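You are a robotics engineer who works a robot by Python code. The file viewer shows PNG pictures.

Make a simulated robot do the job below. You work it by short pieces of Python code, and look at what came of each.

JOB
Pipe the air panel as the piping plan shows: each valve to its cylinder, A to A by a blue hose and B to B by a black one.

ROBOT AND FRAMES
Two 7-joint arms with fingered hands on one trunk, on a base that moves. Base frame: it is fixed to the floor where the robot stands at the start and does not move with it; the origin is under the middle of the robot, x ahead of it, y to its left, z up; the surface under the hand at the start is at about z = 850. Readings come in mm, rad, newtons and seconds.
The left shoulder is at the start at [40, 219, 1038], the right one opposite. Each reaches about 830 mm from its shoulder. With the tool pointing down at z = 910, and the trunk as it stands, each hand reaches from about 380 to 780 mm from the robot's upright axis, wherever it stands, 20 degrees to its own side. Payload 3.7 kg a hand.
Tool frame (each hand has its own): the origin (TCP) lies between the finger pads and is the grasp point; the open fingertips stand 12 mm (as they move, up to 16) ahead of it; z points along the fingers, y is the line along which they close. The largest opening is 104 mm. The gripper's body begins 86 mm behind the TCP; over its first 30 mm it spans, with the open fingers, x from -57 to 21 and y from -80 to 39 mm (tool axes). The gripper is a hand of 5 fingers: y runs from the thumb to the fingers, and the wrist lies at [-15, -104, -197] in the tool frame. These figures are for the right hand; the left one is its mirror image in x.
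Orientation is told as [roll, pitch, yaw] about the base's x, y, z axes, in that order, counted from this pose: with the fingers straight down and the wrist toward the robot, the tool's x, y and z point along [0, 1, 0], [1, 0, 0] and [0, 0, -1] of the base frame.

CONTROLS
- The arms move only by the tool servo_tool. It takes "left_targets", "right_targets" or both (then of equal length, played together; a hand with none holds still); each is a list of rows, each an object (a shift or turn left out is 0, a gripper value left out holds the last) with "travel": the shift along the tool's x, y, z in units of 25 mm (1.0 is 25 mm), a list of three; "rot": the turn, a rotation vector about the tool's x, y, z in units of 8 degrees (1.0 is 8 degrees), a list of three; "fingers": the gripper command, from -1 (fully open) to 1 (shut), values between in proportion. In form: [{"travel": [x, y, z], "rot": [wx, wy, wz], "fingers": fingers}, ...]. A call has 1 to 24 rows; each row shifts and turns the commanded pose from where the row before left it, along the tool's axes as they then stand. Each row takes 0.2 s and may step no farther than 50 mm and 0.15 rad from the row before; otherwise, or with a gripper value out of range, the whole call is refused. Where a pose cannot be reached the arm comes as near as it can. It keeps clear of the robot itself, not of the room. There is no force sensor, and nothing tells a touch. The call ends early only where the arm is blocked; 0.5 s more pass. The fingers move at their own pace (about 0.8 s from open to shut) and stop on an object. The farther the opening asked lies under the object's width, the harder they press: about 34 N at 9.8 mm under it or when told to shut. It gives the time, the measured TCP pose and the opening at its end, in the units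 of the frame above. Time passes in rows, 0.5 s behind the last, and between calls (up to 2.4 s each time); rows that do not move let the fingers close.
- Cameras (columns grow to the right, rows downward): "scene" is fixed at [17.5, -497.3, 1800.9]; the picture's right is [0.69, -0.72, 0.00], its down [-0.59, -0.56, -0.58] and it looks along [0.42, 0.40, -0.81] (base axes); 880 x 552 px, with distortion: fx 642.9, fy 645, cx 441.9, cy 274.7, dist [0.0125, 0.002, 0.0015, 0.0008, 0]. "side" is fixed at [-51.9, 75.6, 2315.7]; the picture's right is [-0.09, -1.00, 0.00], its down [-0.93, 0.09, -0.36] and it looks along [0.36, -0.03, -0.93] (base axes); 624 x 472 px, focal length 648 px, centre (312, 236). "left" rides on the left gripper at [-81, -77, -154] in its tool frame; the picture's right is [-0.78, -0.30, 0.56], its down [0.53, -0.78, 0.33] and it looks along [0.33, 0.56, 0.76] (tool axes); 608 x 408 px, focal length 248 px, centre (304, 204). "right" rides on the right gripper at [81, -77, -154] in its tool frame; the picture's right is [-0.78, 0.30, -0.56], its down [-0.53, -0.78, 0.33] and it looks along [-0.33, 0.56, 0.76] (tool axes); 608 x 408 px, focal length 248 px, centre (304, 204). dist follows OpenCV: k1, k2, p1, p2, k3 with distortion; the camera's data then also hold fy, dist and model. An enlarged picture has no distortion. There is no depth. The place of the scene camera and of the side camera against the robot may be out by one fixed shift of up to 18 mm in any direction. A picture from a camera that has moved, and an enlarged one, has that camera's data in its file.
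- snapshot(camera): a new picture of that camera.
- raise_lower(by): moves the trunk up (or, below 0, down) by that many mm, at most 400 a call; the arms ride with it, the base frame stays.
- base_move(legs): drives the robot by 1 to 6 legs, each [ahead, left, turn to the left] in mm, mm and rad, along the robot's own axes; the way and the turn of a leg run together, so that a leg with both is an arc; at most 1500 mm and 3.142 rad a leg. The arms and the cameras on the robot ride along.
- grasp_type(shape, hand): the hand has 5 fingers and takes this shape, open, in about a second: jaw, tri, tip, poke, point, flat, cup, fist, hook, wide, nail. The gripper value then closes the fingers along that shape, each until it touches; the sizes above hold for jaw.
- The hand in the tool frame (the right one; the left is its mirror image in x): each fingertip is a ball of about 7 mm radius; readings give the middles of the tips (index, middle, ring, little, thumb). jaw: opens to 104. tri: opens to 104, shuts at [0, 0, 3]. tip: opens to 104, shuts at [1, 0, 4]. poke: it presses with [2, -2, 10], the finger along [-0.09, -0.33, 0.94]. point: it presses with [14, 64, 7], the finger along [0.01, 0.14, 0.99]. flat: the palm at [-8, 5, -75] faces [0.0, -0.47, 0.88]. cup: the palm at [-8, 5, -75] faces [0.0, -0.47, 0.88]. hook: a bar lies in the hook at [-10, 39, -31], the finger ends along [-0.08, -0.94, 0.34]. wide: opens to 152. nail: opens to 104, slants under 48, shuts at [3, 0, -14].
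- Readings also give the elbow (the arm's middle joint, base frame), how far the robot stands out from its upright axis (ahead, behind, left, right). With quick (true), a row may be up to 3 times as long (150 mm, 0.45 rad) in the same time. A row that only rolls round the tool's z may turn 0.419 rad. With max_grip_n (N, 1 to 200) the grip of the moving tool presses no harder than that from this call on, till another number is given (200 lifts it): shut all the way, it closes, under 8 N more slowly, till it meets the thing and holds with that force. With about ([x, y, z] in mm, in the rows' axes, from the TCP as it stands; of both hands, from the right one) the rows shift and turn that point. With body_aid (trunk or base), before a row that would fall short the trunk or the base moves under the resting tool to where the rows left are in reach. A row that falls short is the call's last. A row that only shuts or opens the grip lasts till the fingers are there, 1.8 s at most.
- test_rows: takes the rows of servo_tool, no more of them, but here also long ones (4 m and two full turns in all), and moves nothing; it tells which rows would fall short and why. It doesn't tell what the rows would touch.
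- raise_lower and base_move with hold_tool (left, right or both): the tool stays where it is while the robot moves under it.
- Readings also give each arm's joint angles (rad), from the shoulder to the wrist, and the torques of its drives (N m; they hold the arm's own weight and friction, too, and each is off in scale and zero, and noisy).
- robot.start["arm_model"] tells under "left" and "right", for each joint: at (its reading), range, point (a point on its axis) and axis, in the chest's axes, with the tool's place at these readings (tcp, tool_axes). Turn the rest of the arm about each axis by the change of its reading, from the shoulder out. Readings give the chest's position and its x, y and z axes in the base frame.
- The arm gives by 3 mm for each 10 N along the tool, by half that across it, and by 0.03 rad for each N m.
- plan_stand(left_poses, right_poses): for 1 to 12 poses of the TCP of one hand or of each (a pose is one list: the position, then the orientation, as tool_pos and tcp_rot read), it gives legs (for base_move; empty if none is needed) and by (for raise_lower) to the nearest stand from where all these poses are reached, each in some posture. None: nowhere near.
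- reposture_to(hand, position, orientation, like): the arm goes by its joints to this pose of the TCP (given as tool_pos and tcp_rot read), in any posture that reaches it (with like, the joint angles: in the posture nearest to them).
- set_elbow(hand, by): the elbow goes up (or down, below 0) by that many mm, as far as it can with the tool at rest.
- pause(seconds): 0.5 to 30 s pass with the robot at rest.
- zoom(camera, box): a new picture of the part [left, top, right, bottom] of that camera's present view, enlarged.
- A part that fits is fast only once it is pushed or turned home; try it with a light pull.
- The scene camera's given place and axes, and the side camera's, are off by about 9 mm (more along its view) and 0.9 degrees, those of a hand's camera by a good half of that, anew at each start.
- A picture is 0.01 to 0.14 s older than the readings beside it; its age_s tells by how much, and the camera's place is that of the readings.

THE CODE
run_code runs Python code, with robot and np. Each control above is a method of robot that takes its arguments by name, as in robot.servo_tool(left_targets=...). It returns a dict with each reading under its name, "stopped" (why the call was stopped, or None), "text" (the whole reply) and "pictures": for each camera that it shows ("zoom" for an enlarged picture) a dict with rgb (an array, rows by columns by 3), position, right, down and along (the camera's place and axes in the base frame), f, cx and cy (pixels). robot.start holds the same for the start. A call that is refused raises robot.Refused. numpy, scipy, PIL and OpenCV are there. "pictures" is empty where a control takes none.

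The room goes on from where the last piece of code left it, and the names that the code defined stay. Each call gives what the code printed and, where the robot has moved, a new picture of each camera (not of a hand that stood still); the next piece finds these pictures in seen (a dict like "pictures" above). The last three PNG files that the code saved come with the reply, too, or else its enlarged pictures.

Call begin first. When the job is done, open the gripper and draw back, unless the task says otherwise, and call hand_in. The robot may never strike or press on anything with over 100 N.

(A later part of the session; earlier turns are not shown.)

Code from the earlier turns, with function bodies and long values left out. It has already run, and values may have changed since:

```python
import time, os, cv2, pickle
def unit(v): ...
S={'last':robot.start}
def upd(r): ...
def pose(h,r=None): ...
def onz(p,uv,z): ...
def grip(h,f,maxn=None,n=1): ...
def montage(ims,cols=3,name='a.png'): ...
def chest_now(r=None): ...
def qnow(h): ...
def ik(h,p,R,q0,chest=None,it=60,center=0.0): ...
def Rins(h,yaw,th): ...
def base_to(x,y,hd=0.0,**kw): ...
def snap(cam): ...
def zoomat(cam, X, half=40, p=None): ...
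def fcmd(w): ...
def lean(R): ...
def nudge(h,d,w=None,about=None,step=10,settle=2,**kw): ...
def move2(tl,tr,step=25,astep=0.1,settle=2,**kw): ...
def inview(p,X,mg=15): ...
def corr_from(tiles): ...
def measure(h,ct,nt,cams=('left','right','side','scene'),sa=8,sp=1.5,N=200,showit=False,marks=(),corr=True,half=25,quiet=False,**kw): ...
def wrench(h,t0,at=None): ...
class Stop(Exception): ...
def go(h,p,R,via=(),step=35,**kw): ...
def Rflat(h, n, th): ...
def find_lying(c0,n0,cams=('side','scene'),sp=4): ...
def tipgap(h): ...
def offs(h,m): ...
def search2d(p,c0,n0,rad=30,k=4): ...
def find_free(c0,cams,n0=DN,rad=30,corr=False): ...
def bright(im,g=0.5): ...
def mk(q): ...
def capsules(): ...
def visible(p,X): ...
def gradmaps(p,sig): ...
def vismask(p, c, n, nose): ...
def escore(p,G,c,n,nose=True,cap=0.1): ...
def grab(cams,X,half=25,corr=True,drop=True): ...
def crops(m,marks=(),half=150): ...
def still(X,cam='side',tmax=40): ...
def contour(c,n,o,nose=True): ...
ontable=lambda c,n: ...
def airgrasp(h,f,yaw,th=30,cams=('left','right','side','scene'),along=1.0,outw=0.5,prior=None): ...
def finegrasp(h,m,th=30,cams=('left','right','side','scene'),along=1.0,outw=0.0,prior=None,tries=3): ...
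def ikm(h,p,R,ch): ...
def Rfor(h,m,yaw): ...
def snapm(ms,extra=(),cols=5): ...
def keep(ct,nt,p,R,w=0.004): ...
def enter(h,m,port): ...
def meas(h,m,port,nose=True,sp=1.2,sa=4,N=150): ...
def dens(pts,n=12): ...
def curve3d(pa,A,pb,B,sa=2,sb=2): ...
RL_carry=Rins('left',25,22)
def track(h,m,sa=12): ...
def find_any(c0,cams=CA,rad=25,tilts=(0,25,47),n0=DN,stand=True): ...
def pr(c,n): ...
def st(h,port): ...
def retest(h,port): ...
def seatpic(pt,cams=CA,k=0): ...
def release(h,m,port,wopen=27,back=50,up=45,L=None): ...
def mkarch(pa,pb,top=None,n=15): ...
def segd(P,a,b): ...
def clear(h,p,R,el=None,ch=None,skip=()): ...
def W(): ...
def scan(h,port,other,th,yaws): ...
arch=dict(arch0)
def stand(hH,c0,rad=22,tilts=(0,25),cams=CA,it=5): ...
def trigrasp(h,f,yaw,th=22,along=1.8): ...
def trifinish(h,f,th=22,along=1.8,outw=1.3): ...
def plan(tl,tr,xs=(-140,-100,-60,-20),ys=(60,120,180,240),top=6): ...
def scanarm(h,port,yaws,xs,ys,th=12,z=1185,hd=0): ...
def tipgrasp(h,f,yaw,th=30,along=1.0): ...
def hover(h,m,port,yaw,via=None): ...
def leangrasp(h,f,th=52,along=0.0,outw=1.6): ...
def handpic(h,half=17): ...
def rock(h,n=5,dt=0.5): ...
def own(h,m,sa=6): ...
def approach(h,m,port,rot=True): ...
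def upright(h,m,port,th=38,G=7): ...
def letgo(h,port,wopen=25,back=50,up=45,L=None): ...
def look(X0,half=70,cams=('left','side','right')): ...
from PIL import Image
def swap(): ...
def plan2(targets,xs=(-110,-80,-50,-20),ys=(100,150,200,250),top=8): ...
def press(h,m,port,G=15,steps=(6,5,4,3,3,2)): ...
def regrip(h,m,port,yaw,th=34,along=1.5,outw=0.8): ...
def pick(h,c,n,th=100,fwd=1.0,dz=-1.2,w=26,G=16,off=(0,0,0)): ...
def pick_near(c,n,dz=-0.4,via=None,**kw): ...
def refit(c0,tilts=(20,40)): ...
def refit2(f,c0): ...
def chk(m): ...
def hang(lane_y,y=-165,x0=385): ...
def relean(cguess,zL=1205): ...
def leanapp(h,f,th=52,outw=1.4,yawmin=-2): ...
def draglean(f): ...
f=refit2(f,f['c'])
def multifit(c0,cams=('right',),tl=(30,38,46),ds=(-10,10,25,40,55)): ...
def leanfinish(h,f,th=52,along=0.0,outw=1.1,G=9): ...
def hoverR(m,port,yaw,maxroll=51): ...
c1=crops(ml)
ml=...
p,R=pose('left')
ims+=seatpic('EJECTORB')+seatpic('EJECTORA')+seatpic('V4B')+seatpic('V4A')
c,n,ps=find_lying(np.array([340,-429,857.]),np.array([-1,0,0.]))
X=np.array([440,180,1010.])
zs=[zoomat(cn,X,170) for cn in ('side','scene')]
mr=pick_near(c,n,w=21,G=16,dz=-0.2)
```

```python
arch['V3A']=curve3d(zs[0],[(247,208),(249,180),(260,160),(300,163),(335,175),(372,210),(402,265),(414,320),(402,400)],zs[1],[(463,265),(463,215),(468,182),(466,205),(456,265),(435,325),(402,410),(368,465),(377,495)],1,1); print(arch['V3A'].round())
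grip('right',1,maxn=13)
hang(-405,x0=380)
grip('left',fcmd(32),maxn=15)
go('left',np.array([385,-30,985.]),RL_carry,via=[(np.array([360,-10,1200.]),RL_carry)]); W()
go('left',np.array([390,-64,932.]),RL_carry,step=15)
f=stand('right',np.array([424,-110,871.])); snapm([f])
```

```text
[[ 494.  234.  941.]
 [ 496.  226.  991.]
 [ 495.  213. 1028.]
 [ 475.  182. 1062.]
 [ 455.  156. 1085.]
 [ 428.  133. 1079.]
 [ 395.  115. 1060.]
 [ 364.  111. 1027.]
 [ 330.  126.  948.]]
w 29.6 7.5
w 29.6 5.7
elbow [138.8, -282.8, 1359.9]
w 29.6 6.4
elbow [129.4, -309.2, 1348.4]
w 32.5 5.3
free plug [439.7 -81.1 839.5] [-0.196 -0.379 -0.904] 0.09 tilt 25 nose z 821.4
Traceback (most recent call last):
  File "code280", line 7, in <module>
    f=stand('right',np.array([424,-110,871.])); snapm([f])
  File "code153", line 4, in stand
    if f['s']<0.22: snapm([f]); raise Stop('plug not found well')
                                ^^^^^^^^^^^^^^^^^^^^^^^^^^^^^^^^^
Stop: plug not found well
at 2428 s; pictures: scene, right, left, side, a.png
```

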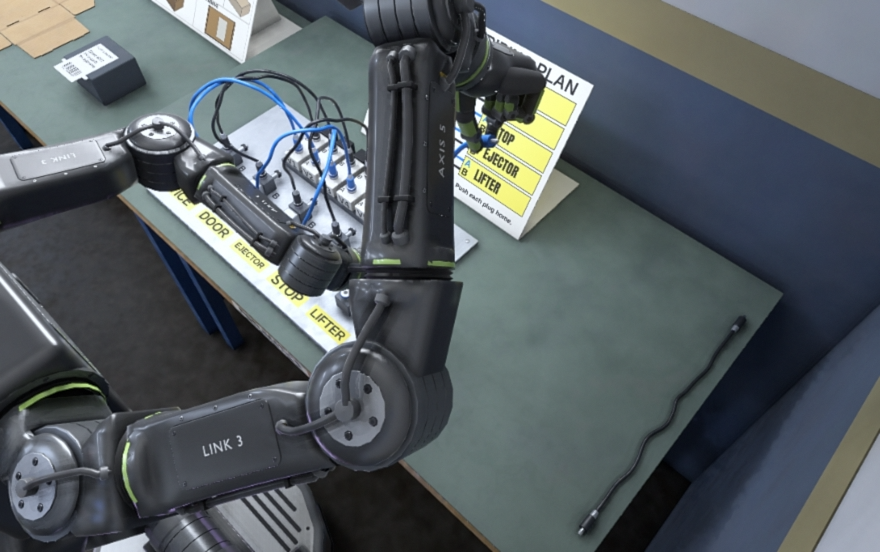

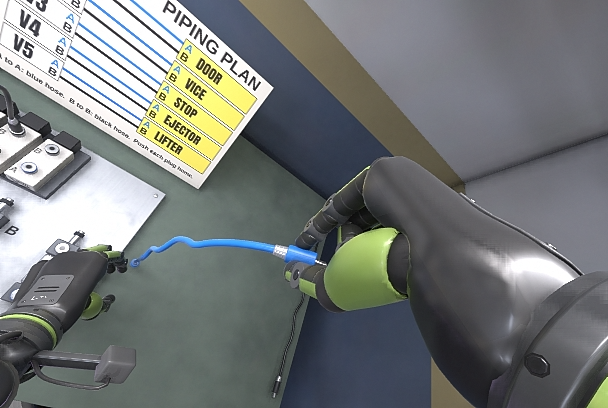

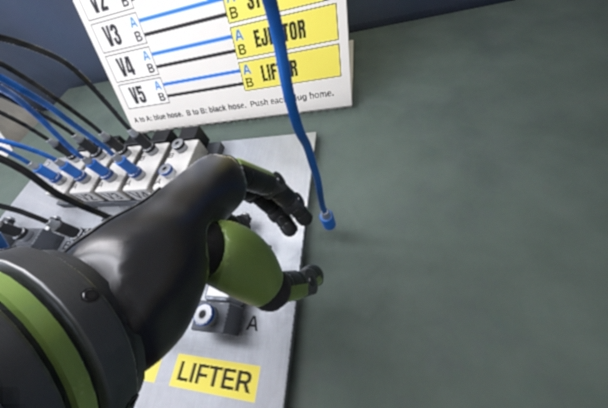

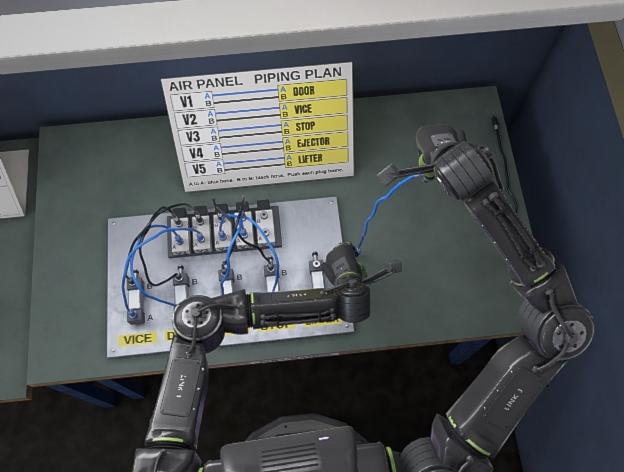

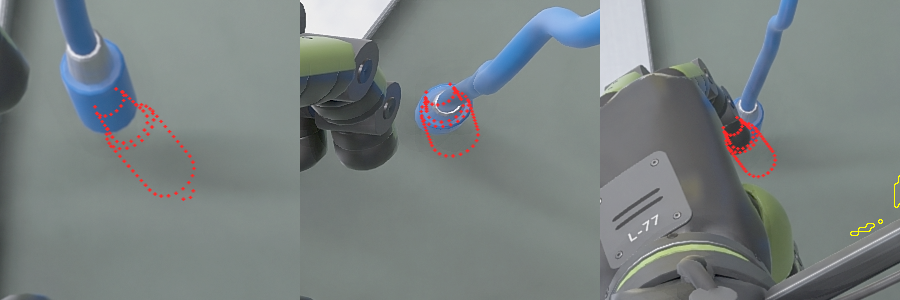

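```python
f=find_any(np.array([438,-82,885.]),rad=22,tilts=(0,),stand=False)
nudge('right',np.array([423-f['c'][0],-110-f['c'][1],0.]),step=3); upd(robot.pause(seconds=3))
f=stand('right',np.array([423,-110,f['c'][2]])); snapm([f]); W()
```

```text
free plug [436.6 -75.1 881.6] [ 0.019 -0.016 -1.   ] 0.29 tilt 1 nose z 861.6
free plug [ 424.6 -107.7  882.3] [ 0.009  0.023 -1.   ] 0.28 tilt 1 nose z 862.3
free plug [ 424.3 -109.6  869.4] [ 0.004  0.002 -1.   ] 0.31 tilt 0 nose z 849.4
w 32.5 5.6
at 2438 s; pictures: scene, right, side, a.png
```

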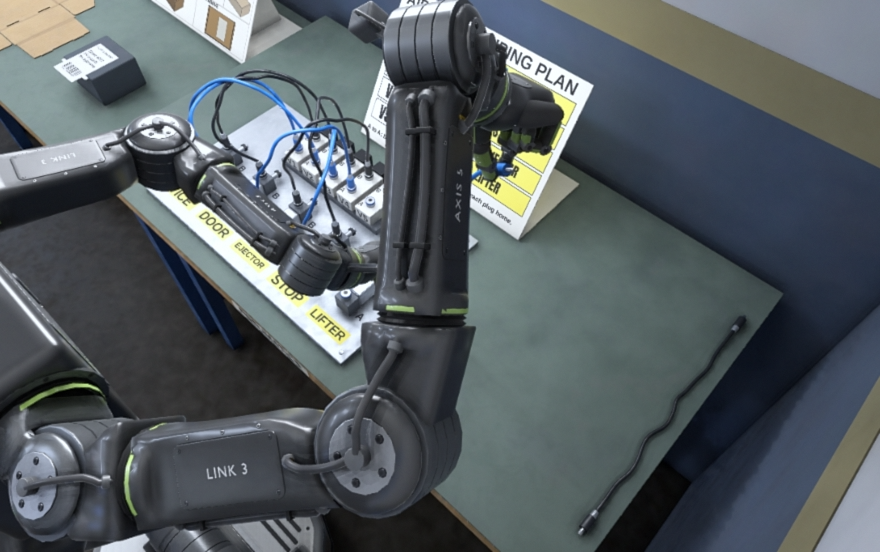

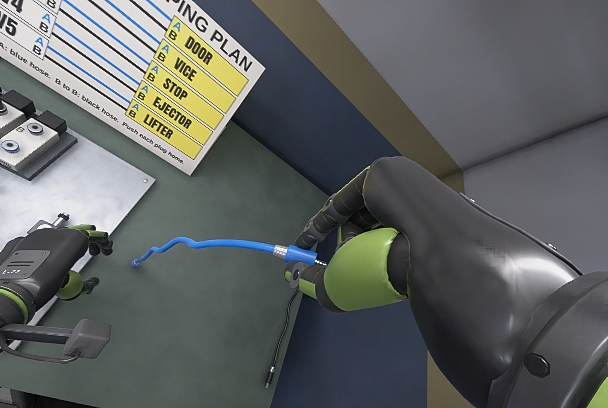

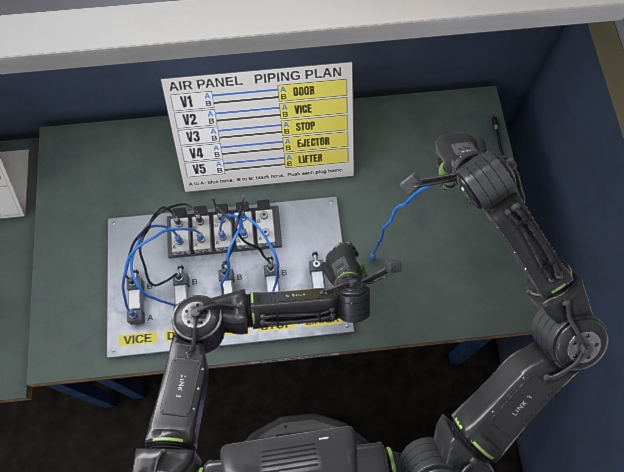

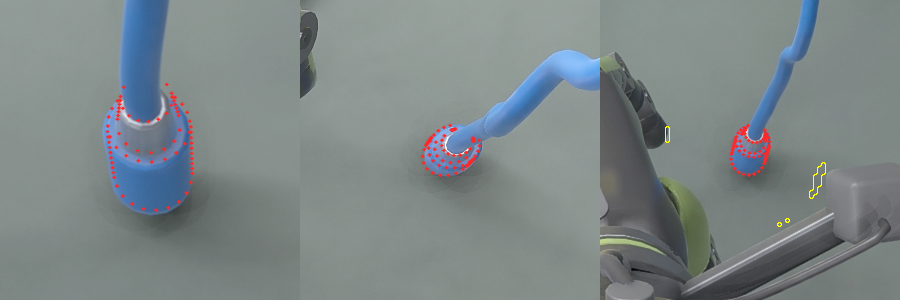

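```python
ml=trigrasp('left',f,yaw=25,along=1.2)
montage(S['pre']+crops(ml),4)
```

```text
t 2440.7 c [ 424.5 -109.9  869.8] n [ 0.031 -0.02  -0.999] s [0.44] np [0] ct [-3.   0.9  2.8] th 20.2 ny 0.02
t 2441.7 c [ 424.8 -108.7  869.9] n [ 0.025 -0.024 -0.999] s [0.43] np [0] ct [ 0.9 -0.5  5.9] th 20.1 ny 0.01
t 2442.6 c [ 424.7 -111.2  869.9] n [ 0.023 -0.027 -0.999] s [0.42] np [0] ct [0.  1.1 6.3] th 20.0 ny 0.01
target [-0.8  0.5  5.1]
t 2446.7 c [ 427.9 -113.3  869.9] n [ 0.039 -0.168 -0.985] s [0.44] np [0] ct [-3.   3.1  7.5] th 12.3 ny -0.03
[[-10.0, 11.5, 4.6], [9.0, 3.5, 3.7], [1.0, -8.6, 2.3]] 3.3
at 2447 s; pictures: scene, left, side, a.png
```

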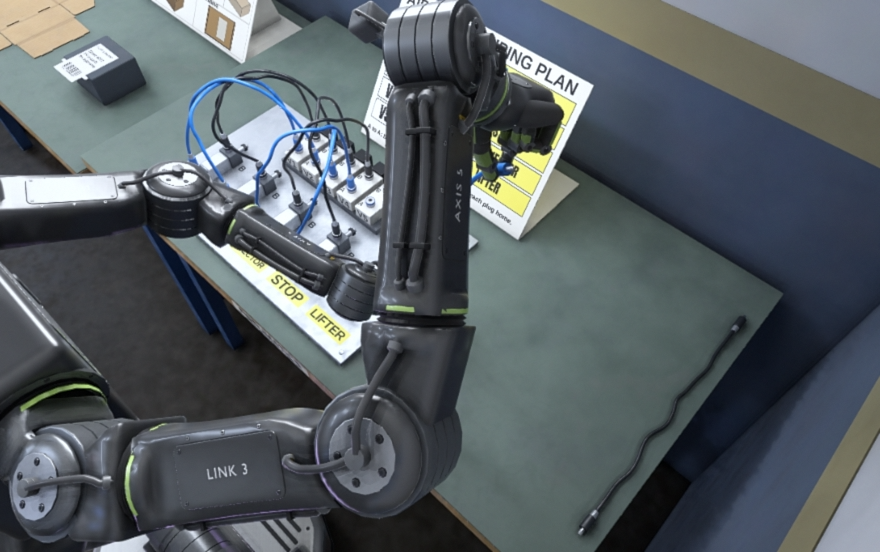

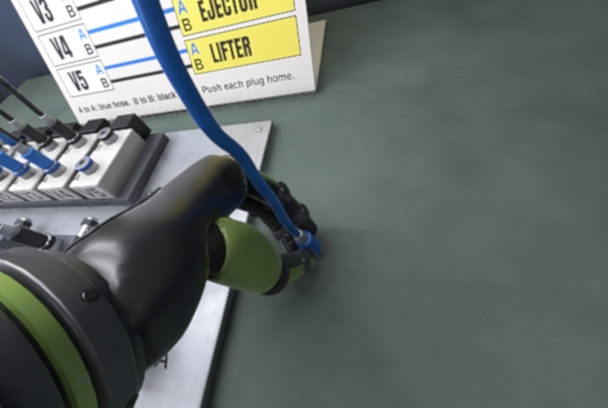

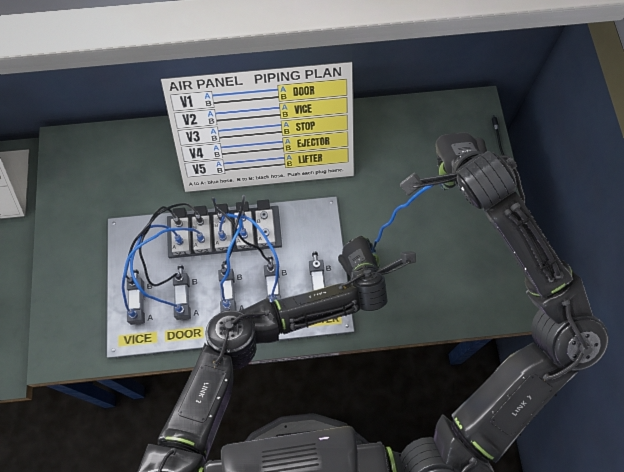

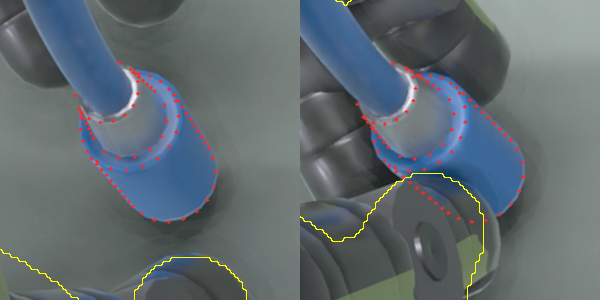

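```python
grip('left',fcmd(26),maxn=5); upd(robot.pause(seconds=1))
f2=dict(c=np.array([425.5,-111,869.9]),n=unit(np.array([0.02,-0.06,-1])))
ml=trifinish('left',f2,along=0.6,outw=0.3)
montage(S['pre']+crops(ml),4); W()
```

```text
t 2452.7 c [ 425.4 -114.3  869.8] n [ 0.065 -0.081 -0.995] s [0.43] np [0] ct [-2.7  0.4  7.7] th 16.2 ny 0.03
t 2456.1 c [ 422.8 -111.3  869.7] n [ 0.044 -0.11  -0.993] s [0.15] np [0] ct [ 2.2 -2.8  3.3] th 15.1 ny -0.01
Traceback (most recent call last):
  File "code283", line 3, in <module>
    ml=trifinish('left',f2,along=0.6,outw=0.3)
  File "code157", line 5, in trifinish
    if m['each'][0]<0.27: montage(crops(m),4); raise Stop('poor fit before closing')
                                               ^^^^^^^^^^^^^^^^^^^^^^^^^^^^^^^^^^^^^
Stop: poor fit before closing
at 2457 s; pictures: scene, left, side, a.png
```

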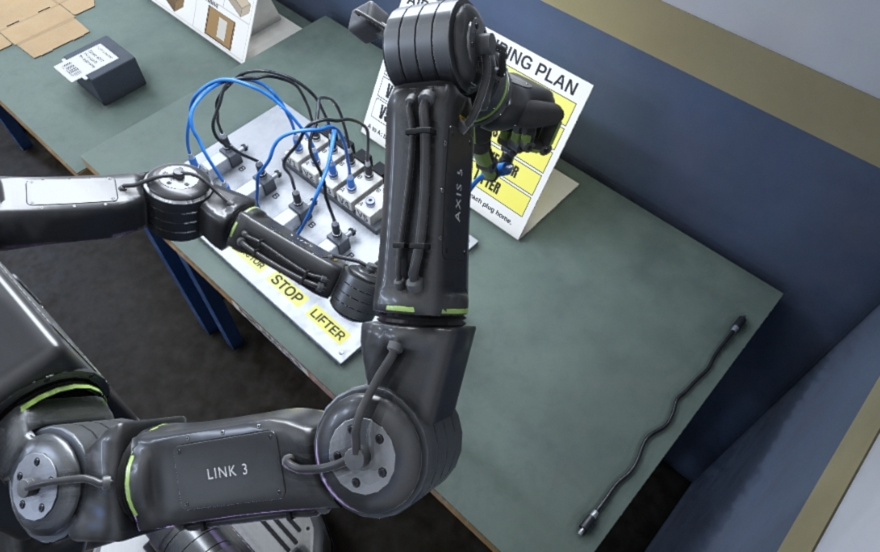

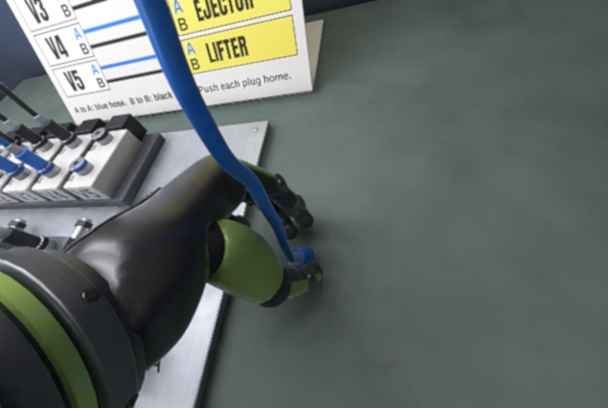

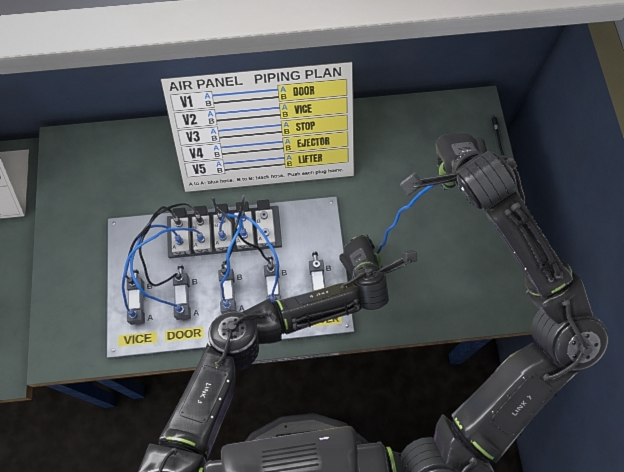

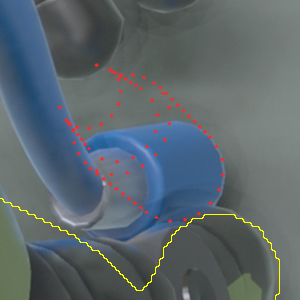

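```python
grip('left',fcmd(32),maxn=5)
p,R=pose('left'); go('left',np.array([390,-64,932.]),RL_carry,via=[(p+lean(R)*20+[0,0,8],R)],step=12)
nudge('right',np.array([0,3,10.]),step=3); upd(robot.pause(seconds=3)); W()
f=stand('right',np.array([424,-110,875.])); snapm([f])
ml=trigrasp('left',f,yaw=25,along=0.8)
montage(S['pre']+crops(ml),4); W()
```

```text
w 31.9 5.6
free plug [ 415.  -134.7  866.3] [-0.016  0.005 -1.   ] 0.29 tilt 1 nose z 846.3
t 2467.8 c [ 410.7 -131.5  869.5] n [ 0.014 -0.034 -0.999] s [0.44] np [0] ct [ 1.1 -0.5  2.7] th 19.5 ny 0.00
t 2471.2 c [ 407.5 -132.3  869.2] n [ 0.201  0.004 -0.98 ] s [0.44] np [0] ct [-0.  -4.3  4.3] th 16.9 ny 0.19
t 2474.8 c [ 406.9 -135.2  868.8] n [ 0.262  0.143 -0.955] s [0.38] np [0] ct [-3.  -3.1  6.3] th 22.8 ny 0.30
t 2475.9 c [ 406.8 -134.2  868.9] n [ 0.237  0.178 -0.955] s [0.42] np [0] ct [-1.9 -0.4  5.1] th 25.3 ny 0.29
target [-0.9  0.5  4.7]
t 2480.8 c [ 407.8 -133.3  869.6] n [ 0.119  0.067 -0.991] s [0.38] np [0] ct [-1.8  0.9  4.2] th 22.2 ny 0.14
[[-9.1, 9.0, 5.4], [8.8, 8.7, 4.3], [0.5, -11.6, 3.3]] 4.3
w 4.3 5.2
at 2481 s; pictures: scene, right, left, side, a.png
```

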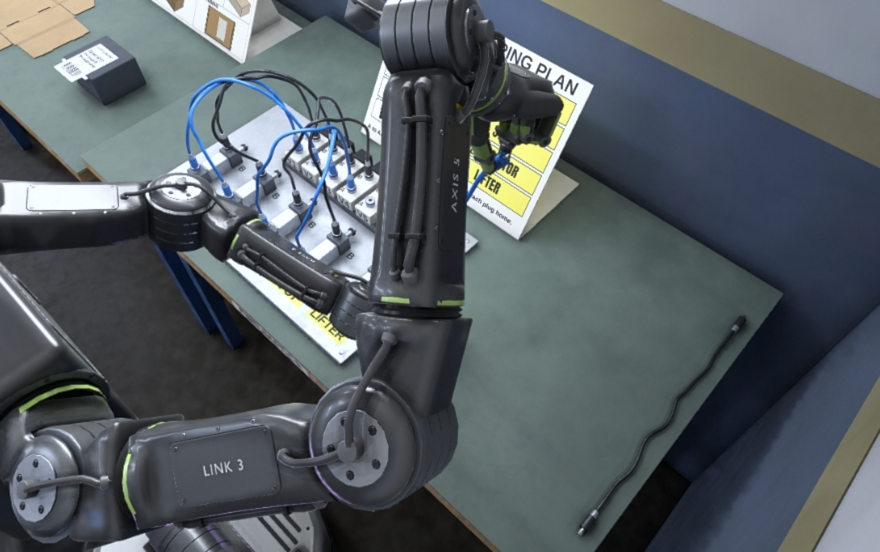

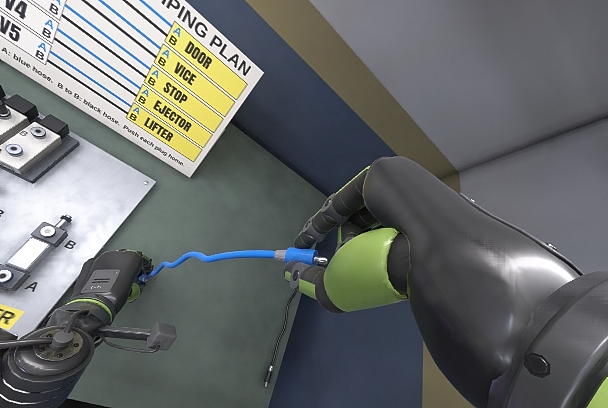

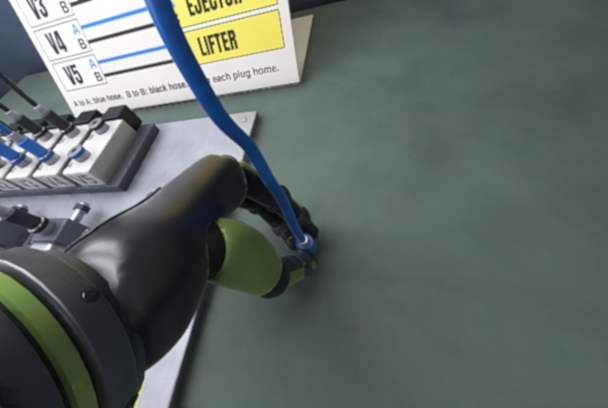

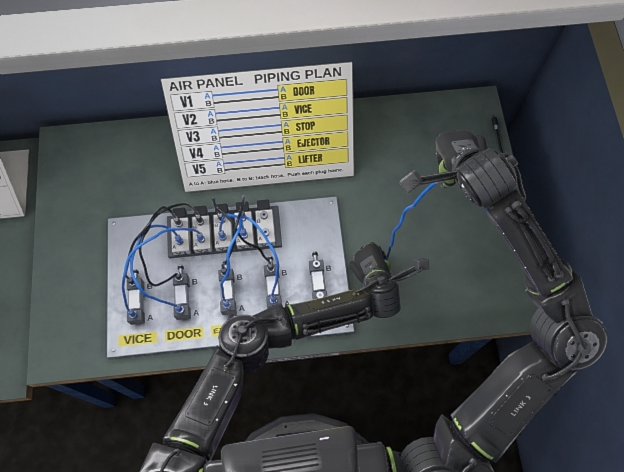

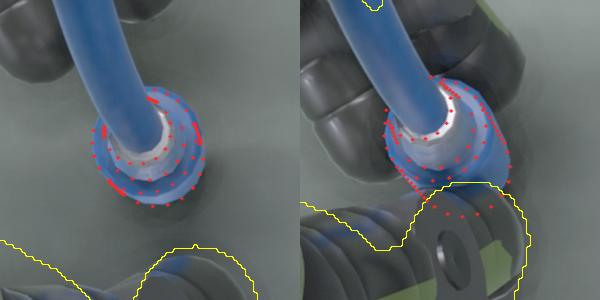

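```python
swap()
ml=own('left',ml)
go('left',np.array([396,12,1167.]),Rins('left',-25,0),step=6)
go('right',np.array([420,-230,940.]),Rins('right',0,20),step=15); upd(robot.pause(seconds=1))
f=find_any(np.array([417,-163,868.]),rad=20,tilts=(15,35)); f=refit2(f,f['c']); snapm([f,ml])
```

```text
move2 err [-0.2 -0.3 -0.7] [-1.6 -0.8  0.7]
w 3.0 5.2
move2 err [1.3 0.3 2.6] [ 1.9  0.7 -0.1]
w 0.1 5.2
move2 err [-1.5  0.2  0.5] [-0.8 -0.6 -2.5]
w 0.1 7.6
move2 err [ 1.3 -1.4 -1.3] [-1.6  0.5  0.2]
w 0.1 0.0
left t 2495.9 ct [-1.   1.   3.9] th 20 ny 0.15 [0.23] w 0.1 thumb [-1.1, -6.5, 3.6]
Traceback (most recent call last):
  File "code285", line 2, in <module>
    ml=own('left',ml)
  File "code173", line 4, in own
    if m2['each'][0]<0.25 or S['last'][h+'_grip_width']<1.5: snapm([m2]); raise Stop('hold of '+h)
                                                                          ^^^^^^^^^^^^^^^^^^^^^^^^
Stop: hold of left
at 2496 s; pictures: scene, right, left, side, a.png
```

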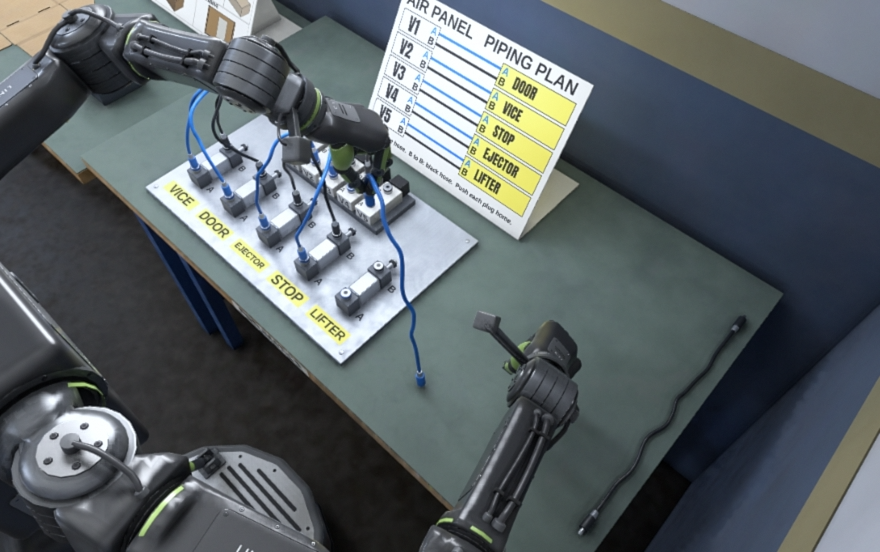

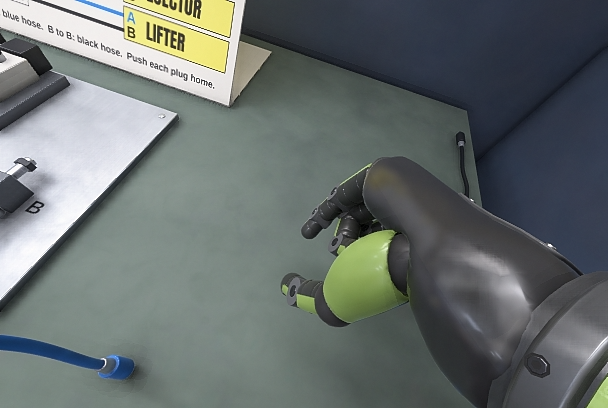

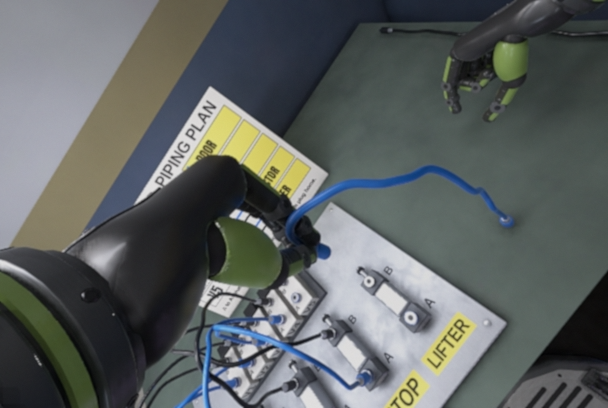

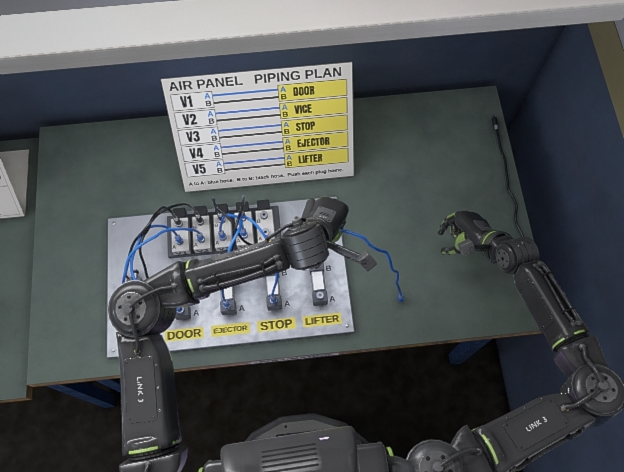

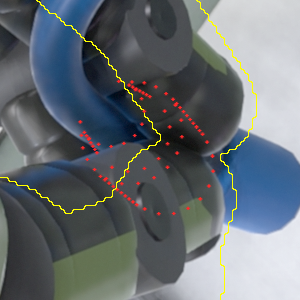

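```python
p=snap('side'); print(onz(p,np.array([401,298.]),866))
f=find_any(np.array(onz(p,np.array([401,298.]),866)),rad=16,tilts=(0,25,45)); 
ims=[zoomat(cn,pose('left')[0]+[0,0,-10],35)['rgb'] for cn in ('left','scene')]
montage([cv2.resize(i,(450,300)) for i in ims]+crops(f),4)
for roll in (-20,-30,-38):
    R=Rins('right',0,roll); pp=np.array([430,-175,1300.]); q,e,m,el=ik('right',pp,R,qnow('right'),chest_now(),it=60,center=0.2); print(roll,round(e,1),round(m,2),el.round())
```

```text
[ 321.267 -163.215  866.   ]
free plug [ 320.4 -162.6  869.2] [-0.065 -0.158 -0.985] 0.31 tilt 10 nose z 849.5
-20 0.0 0.2 [ 152. -299. 1333.]
-30 0.0 0.16 [ 157. -287. 1342.]
-38 0.0 0.13 [ 160. -277. 1347.]
at 2496 s; pictures: a.png
```

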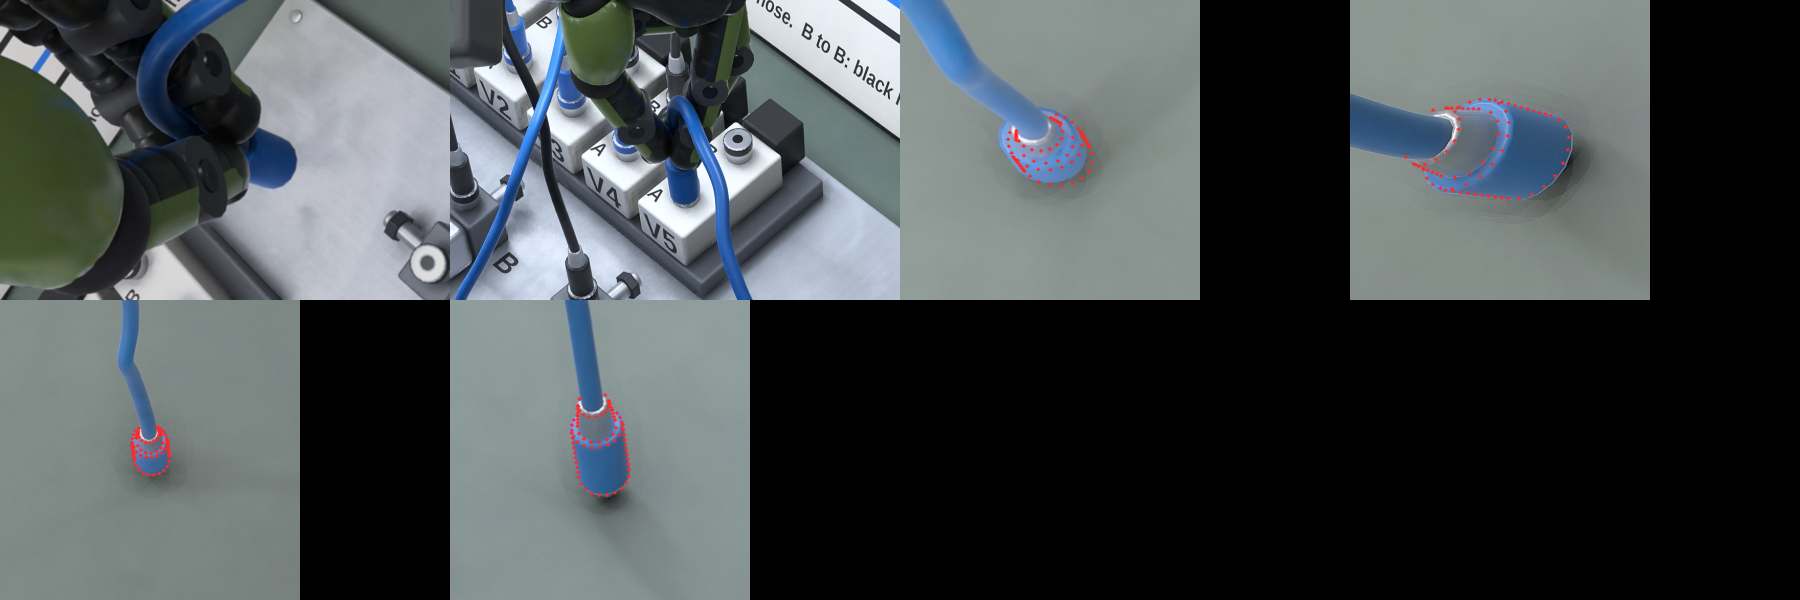

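```python
go('right',np.array([330,-240,945.]),Rins('right',0,20),step=15)
nudge('left',np.array([-50,12,0.]),step=5); upd(robot.pause(seconds=1)); W()
for k in range(7):
    f=find_any(f['c'],rad=13,tilts=(0,30)); tl=f['tilt']
    if tl>20: f=refit2(f,f['c']); tl=np.degrees(np.arccos(-f['n'][2]))
    if tl>33: break
    nudge('left',np.array([-1,4,-4.]),step=2); upd(robot.pause(seconds=1.2))
snapm([f]); print(pose('left')[0]); W()
```

```text
w 0.1 29.7
free plug [ 309.7 -155.6  865.7] [ 0.459 -0.487 -0.743] 0.30 tilt 42 nose z 850.9
[ 309.892 -155.544  865.154] [ 0.458 -0.478 -0.749] 0.29 tilt 41 dir 44
[ 334.9    8.4 1141.6]
w 0.1 29.7
at 2502 s; pictures: scene, right, left, side, a.png
```

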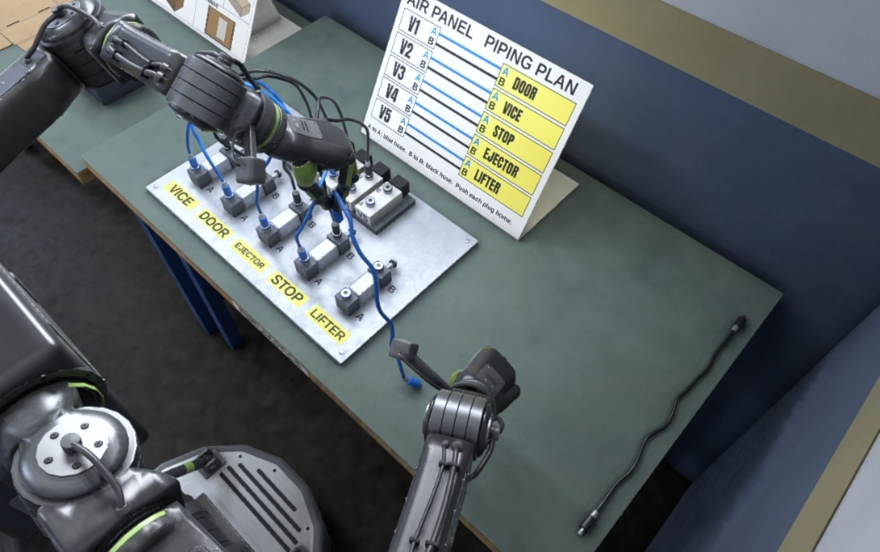

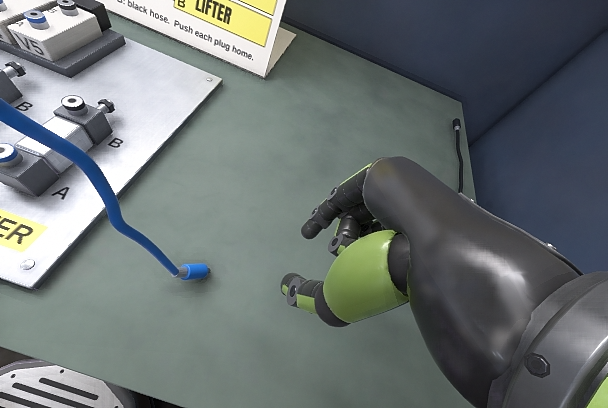

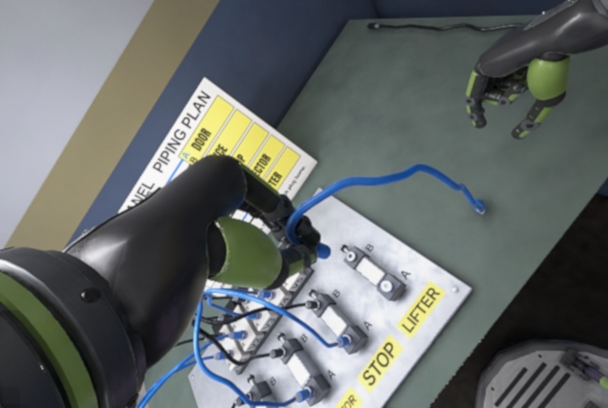

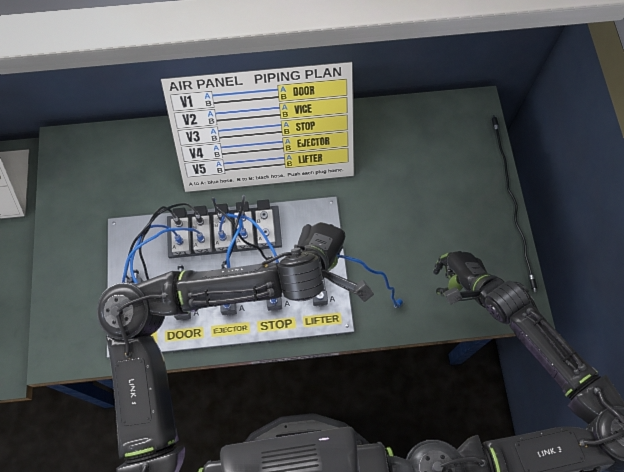

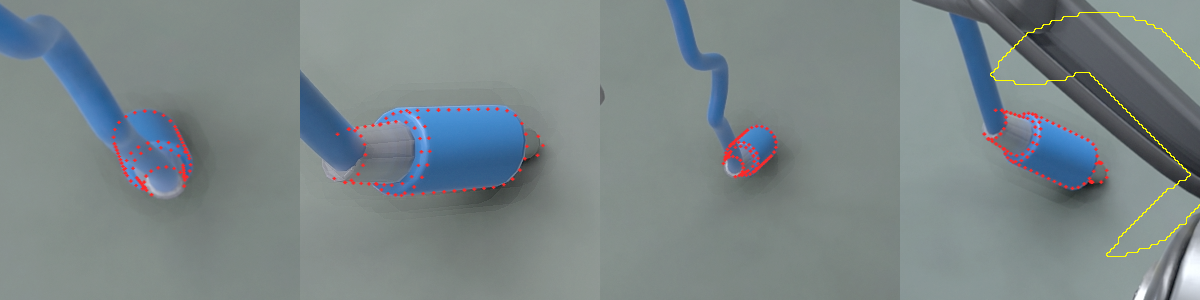

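```python
upd(robot.pause(seconds=2)); f=find_any(f['c'],rad=13,tilts=(42,)); 
leanapp('right',f,th=70,outw=1.2)
mr=leanfinish('right',f,th=70,outw=1.0,G=12)
nudge('right',np.array([0,0,20.]),step=6); mr=chk(mr); snapm([mr],S['pre']); W()
```

```text
free plug [ 309.2 -155.1  864.8] [ 0.486 -0.517 -0.705] 0.30 tilt 45 nose z 850.7
rpy [25.  0. 43.]
t 2508.0 c [ 308.2 -154.1  863.8] n [ 0.512 -0.516 -0.686] s [0.41] np [0] ct [-0.1  0.5  5.2] th 71.5 ny 0.02
target [ 0.3 -0.5  4.3]
w 8.5 tips [0.4, 10.2, 4.2] [-0.1, -13.4, 2.9] pos [310.0, -157.4, 867.9]
w 4.8 tips [0.6, 10.7, 3.9] [0.1, -11.8, 2.7] pos [310.0, -157.3, 867.9]
t 2509.8 c [ 307.5 -154.   863.9] n [ 0.545 -0.482 -0.686] s [0.33] np [0] ct [0.4 0.1 5.4] th 71.4 ny 0.07
   plug vs pinch: along 0.6 outward 2.0 gap 22.5 w 4.8
right t 2511.2 ct [ 0.6 -0.1  5. ] th 72 ny 0.07 [0.35] w 4.8 thumb [0.1, -11.8, 2.7]
   plug vs pinch: along 0.3 outward 1.7 gap 22.5 w 4.8
w 0.1 4.8
at 2511 s; pictures: scene, right, side, a.png
```

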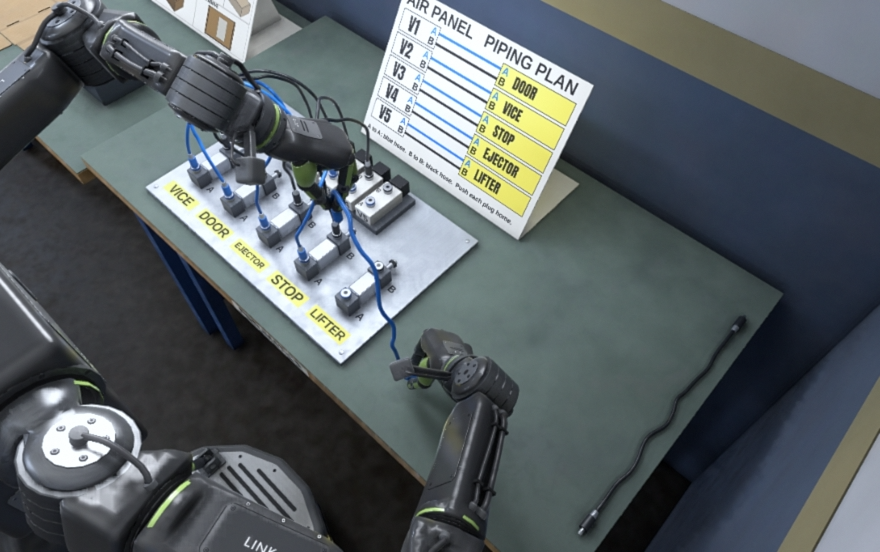

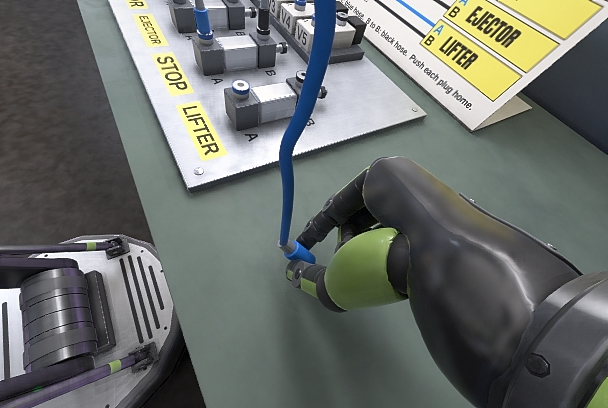

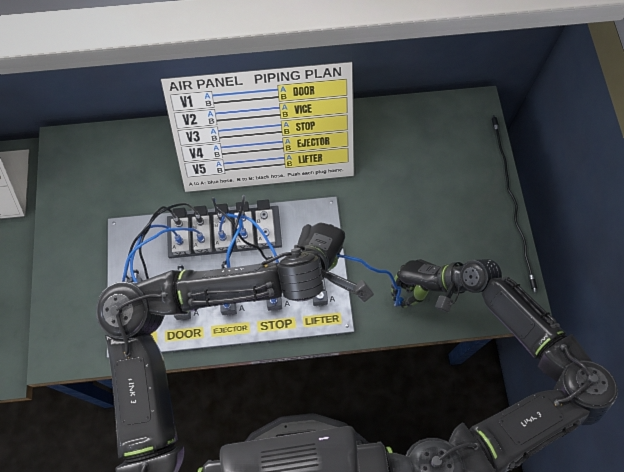

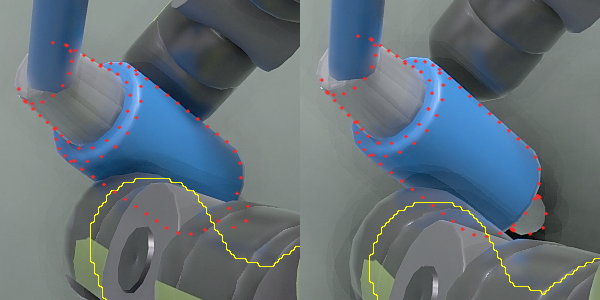

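```python
def both(): 
    W()
    if S['last']['right_grip_width']<1.5: raise Stop('right lost')
move2((np.array([380,5,1120.]),Rins('left',-20,5)),(np.array([410,-250,1020.]),Rins('right',15,15)),step=18); both()
move2((np.array([400,-5,1045.]),Rins('left',-10,15)),(np.array([425,-260,1200.]),Rins('right',0,4)),step=20); both()
move2((np.array([420,-65,970.]),Rins('left',10,20)),(np.array([425,-230,1280.]),Rins('right',0,-13)),step=20); both()
move2((np.array([422,-105,912.]),RL_carry),(np.array([428,-178,1305.]),Rins('right',0,-22)),step=14); both()
grip('left',fcmd(32),maxn=10)
p,R=pose('left'); go('left',np.array([390,-58,940.]),RL_carry,via=[(p+lean(R)*22+[0,0,8],R)],step=12); upd(robot.pause(seconds=2)); both()
mr=chk(mr)
```

```text
move2 err [ 0.1 -0.4 -1.3] [-0.7 -0.5  0.6]
w 0.1 5.0
move2 err [1.7 2.3 0.7] [ 1.8 -1.3 -2.9]
w 0.1 5.0
move2 err [ 0.3 -1.9  0.4] [-1.3  3.   2.7]
w 0.1 5.1
move2 err [-1.  -0.1  0. ] [ 2.3 -1.  -0.8]
w 0.1 5.1
w 34.6 5.7
right t 2527.6 ct [2.2 0.4 5.2] th 71 ny 0.08 [0.37] w 5.7 thumb [0.6, -12.2, 2.9]
   plug vs pinch: along -0.8 outward 2.2 gap 22.9 w 5.7
at 2528 s; pictures: scene, right, left, side, 5625_zoom.png
```

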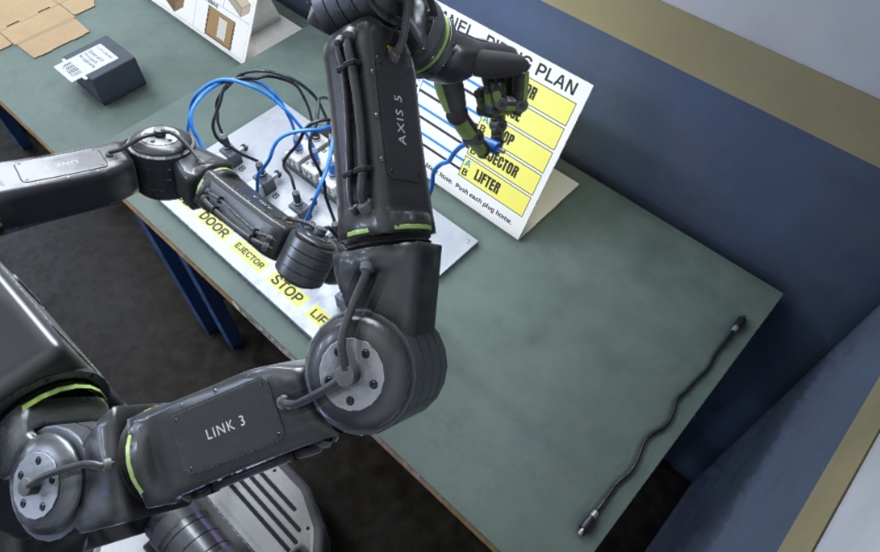

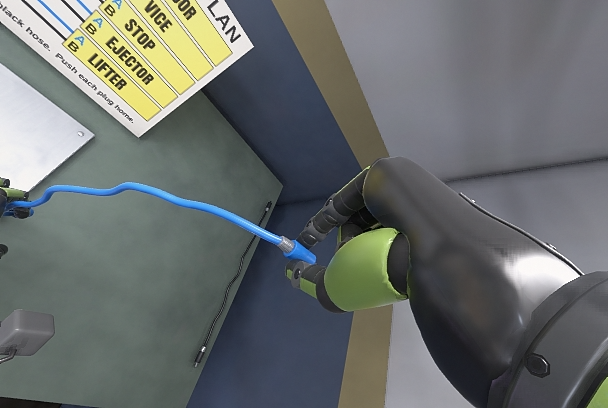

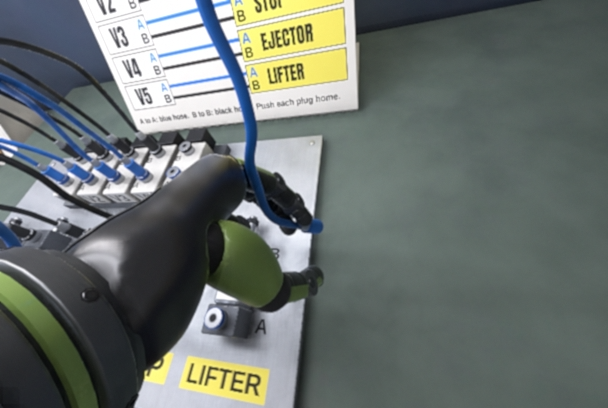

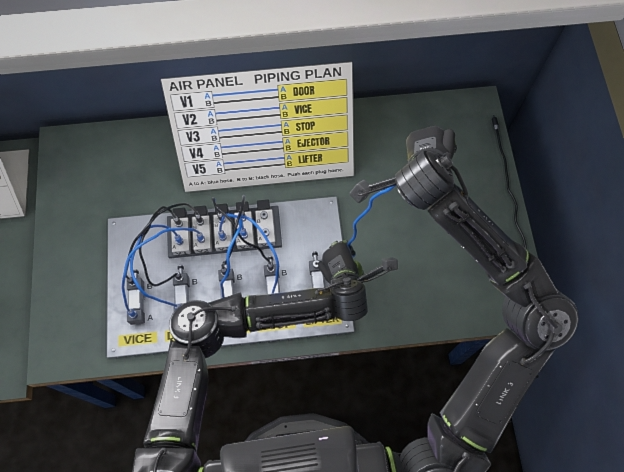

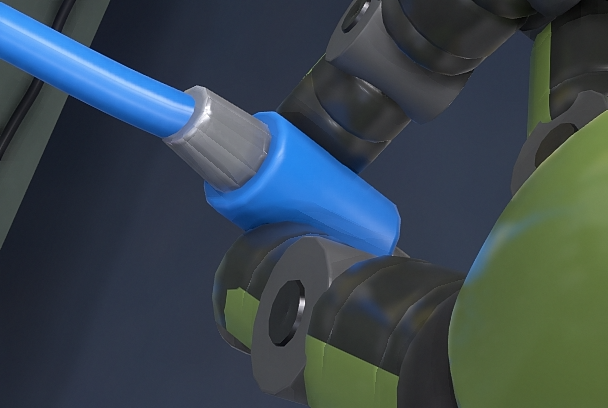

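```python
go('left',np.array([395,-108,925.]),RL_carry,step=12)
upd(robot.grasp_type(shape='tip',hand='left')); upd(robot.pause(seconds=1)); both()
```

```text
w 96.2 4.9
at 2532 s; pictures: scene, left, side
```

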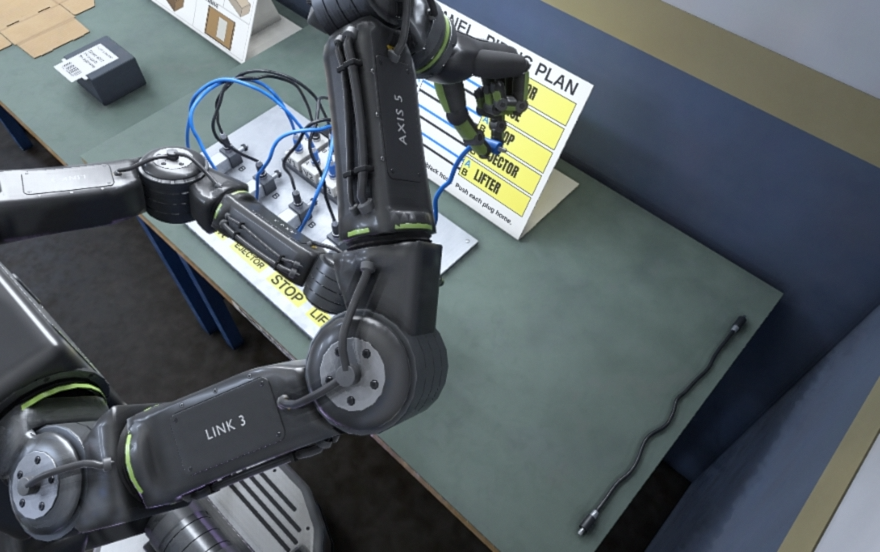

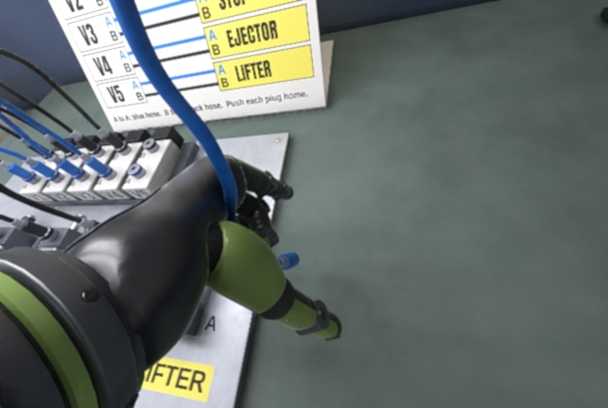

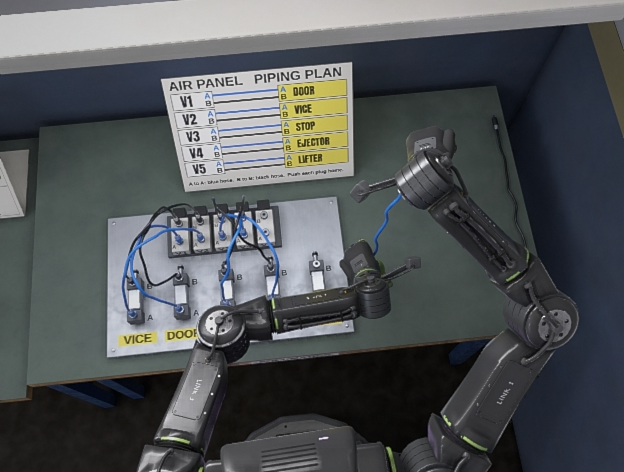

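```python
move2((np.array([382,-72,945.]),RL_carry),(np.array([425,-222,1308.]),Rins('right',0,-22)),step=6); upd(robot.pause(seconds=2)); both()
```

```text
move2 err [-1.9  2.1  0.2] [-0.4 -0.2 -1.9]
w 96.2 4.8
at 2539 s; pictures: scene, right, left, side
```

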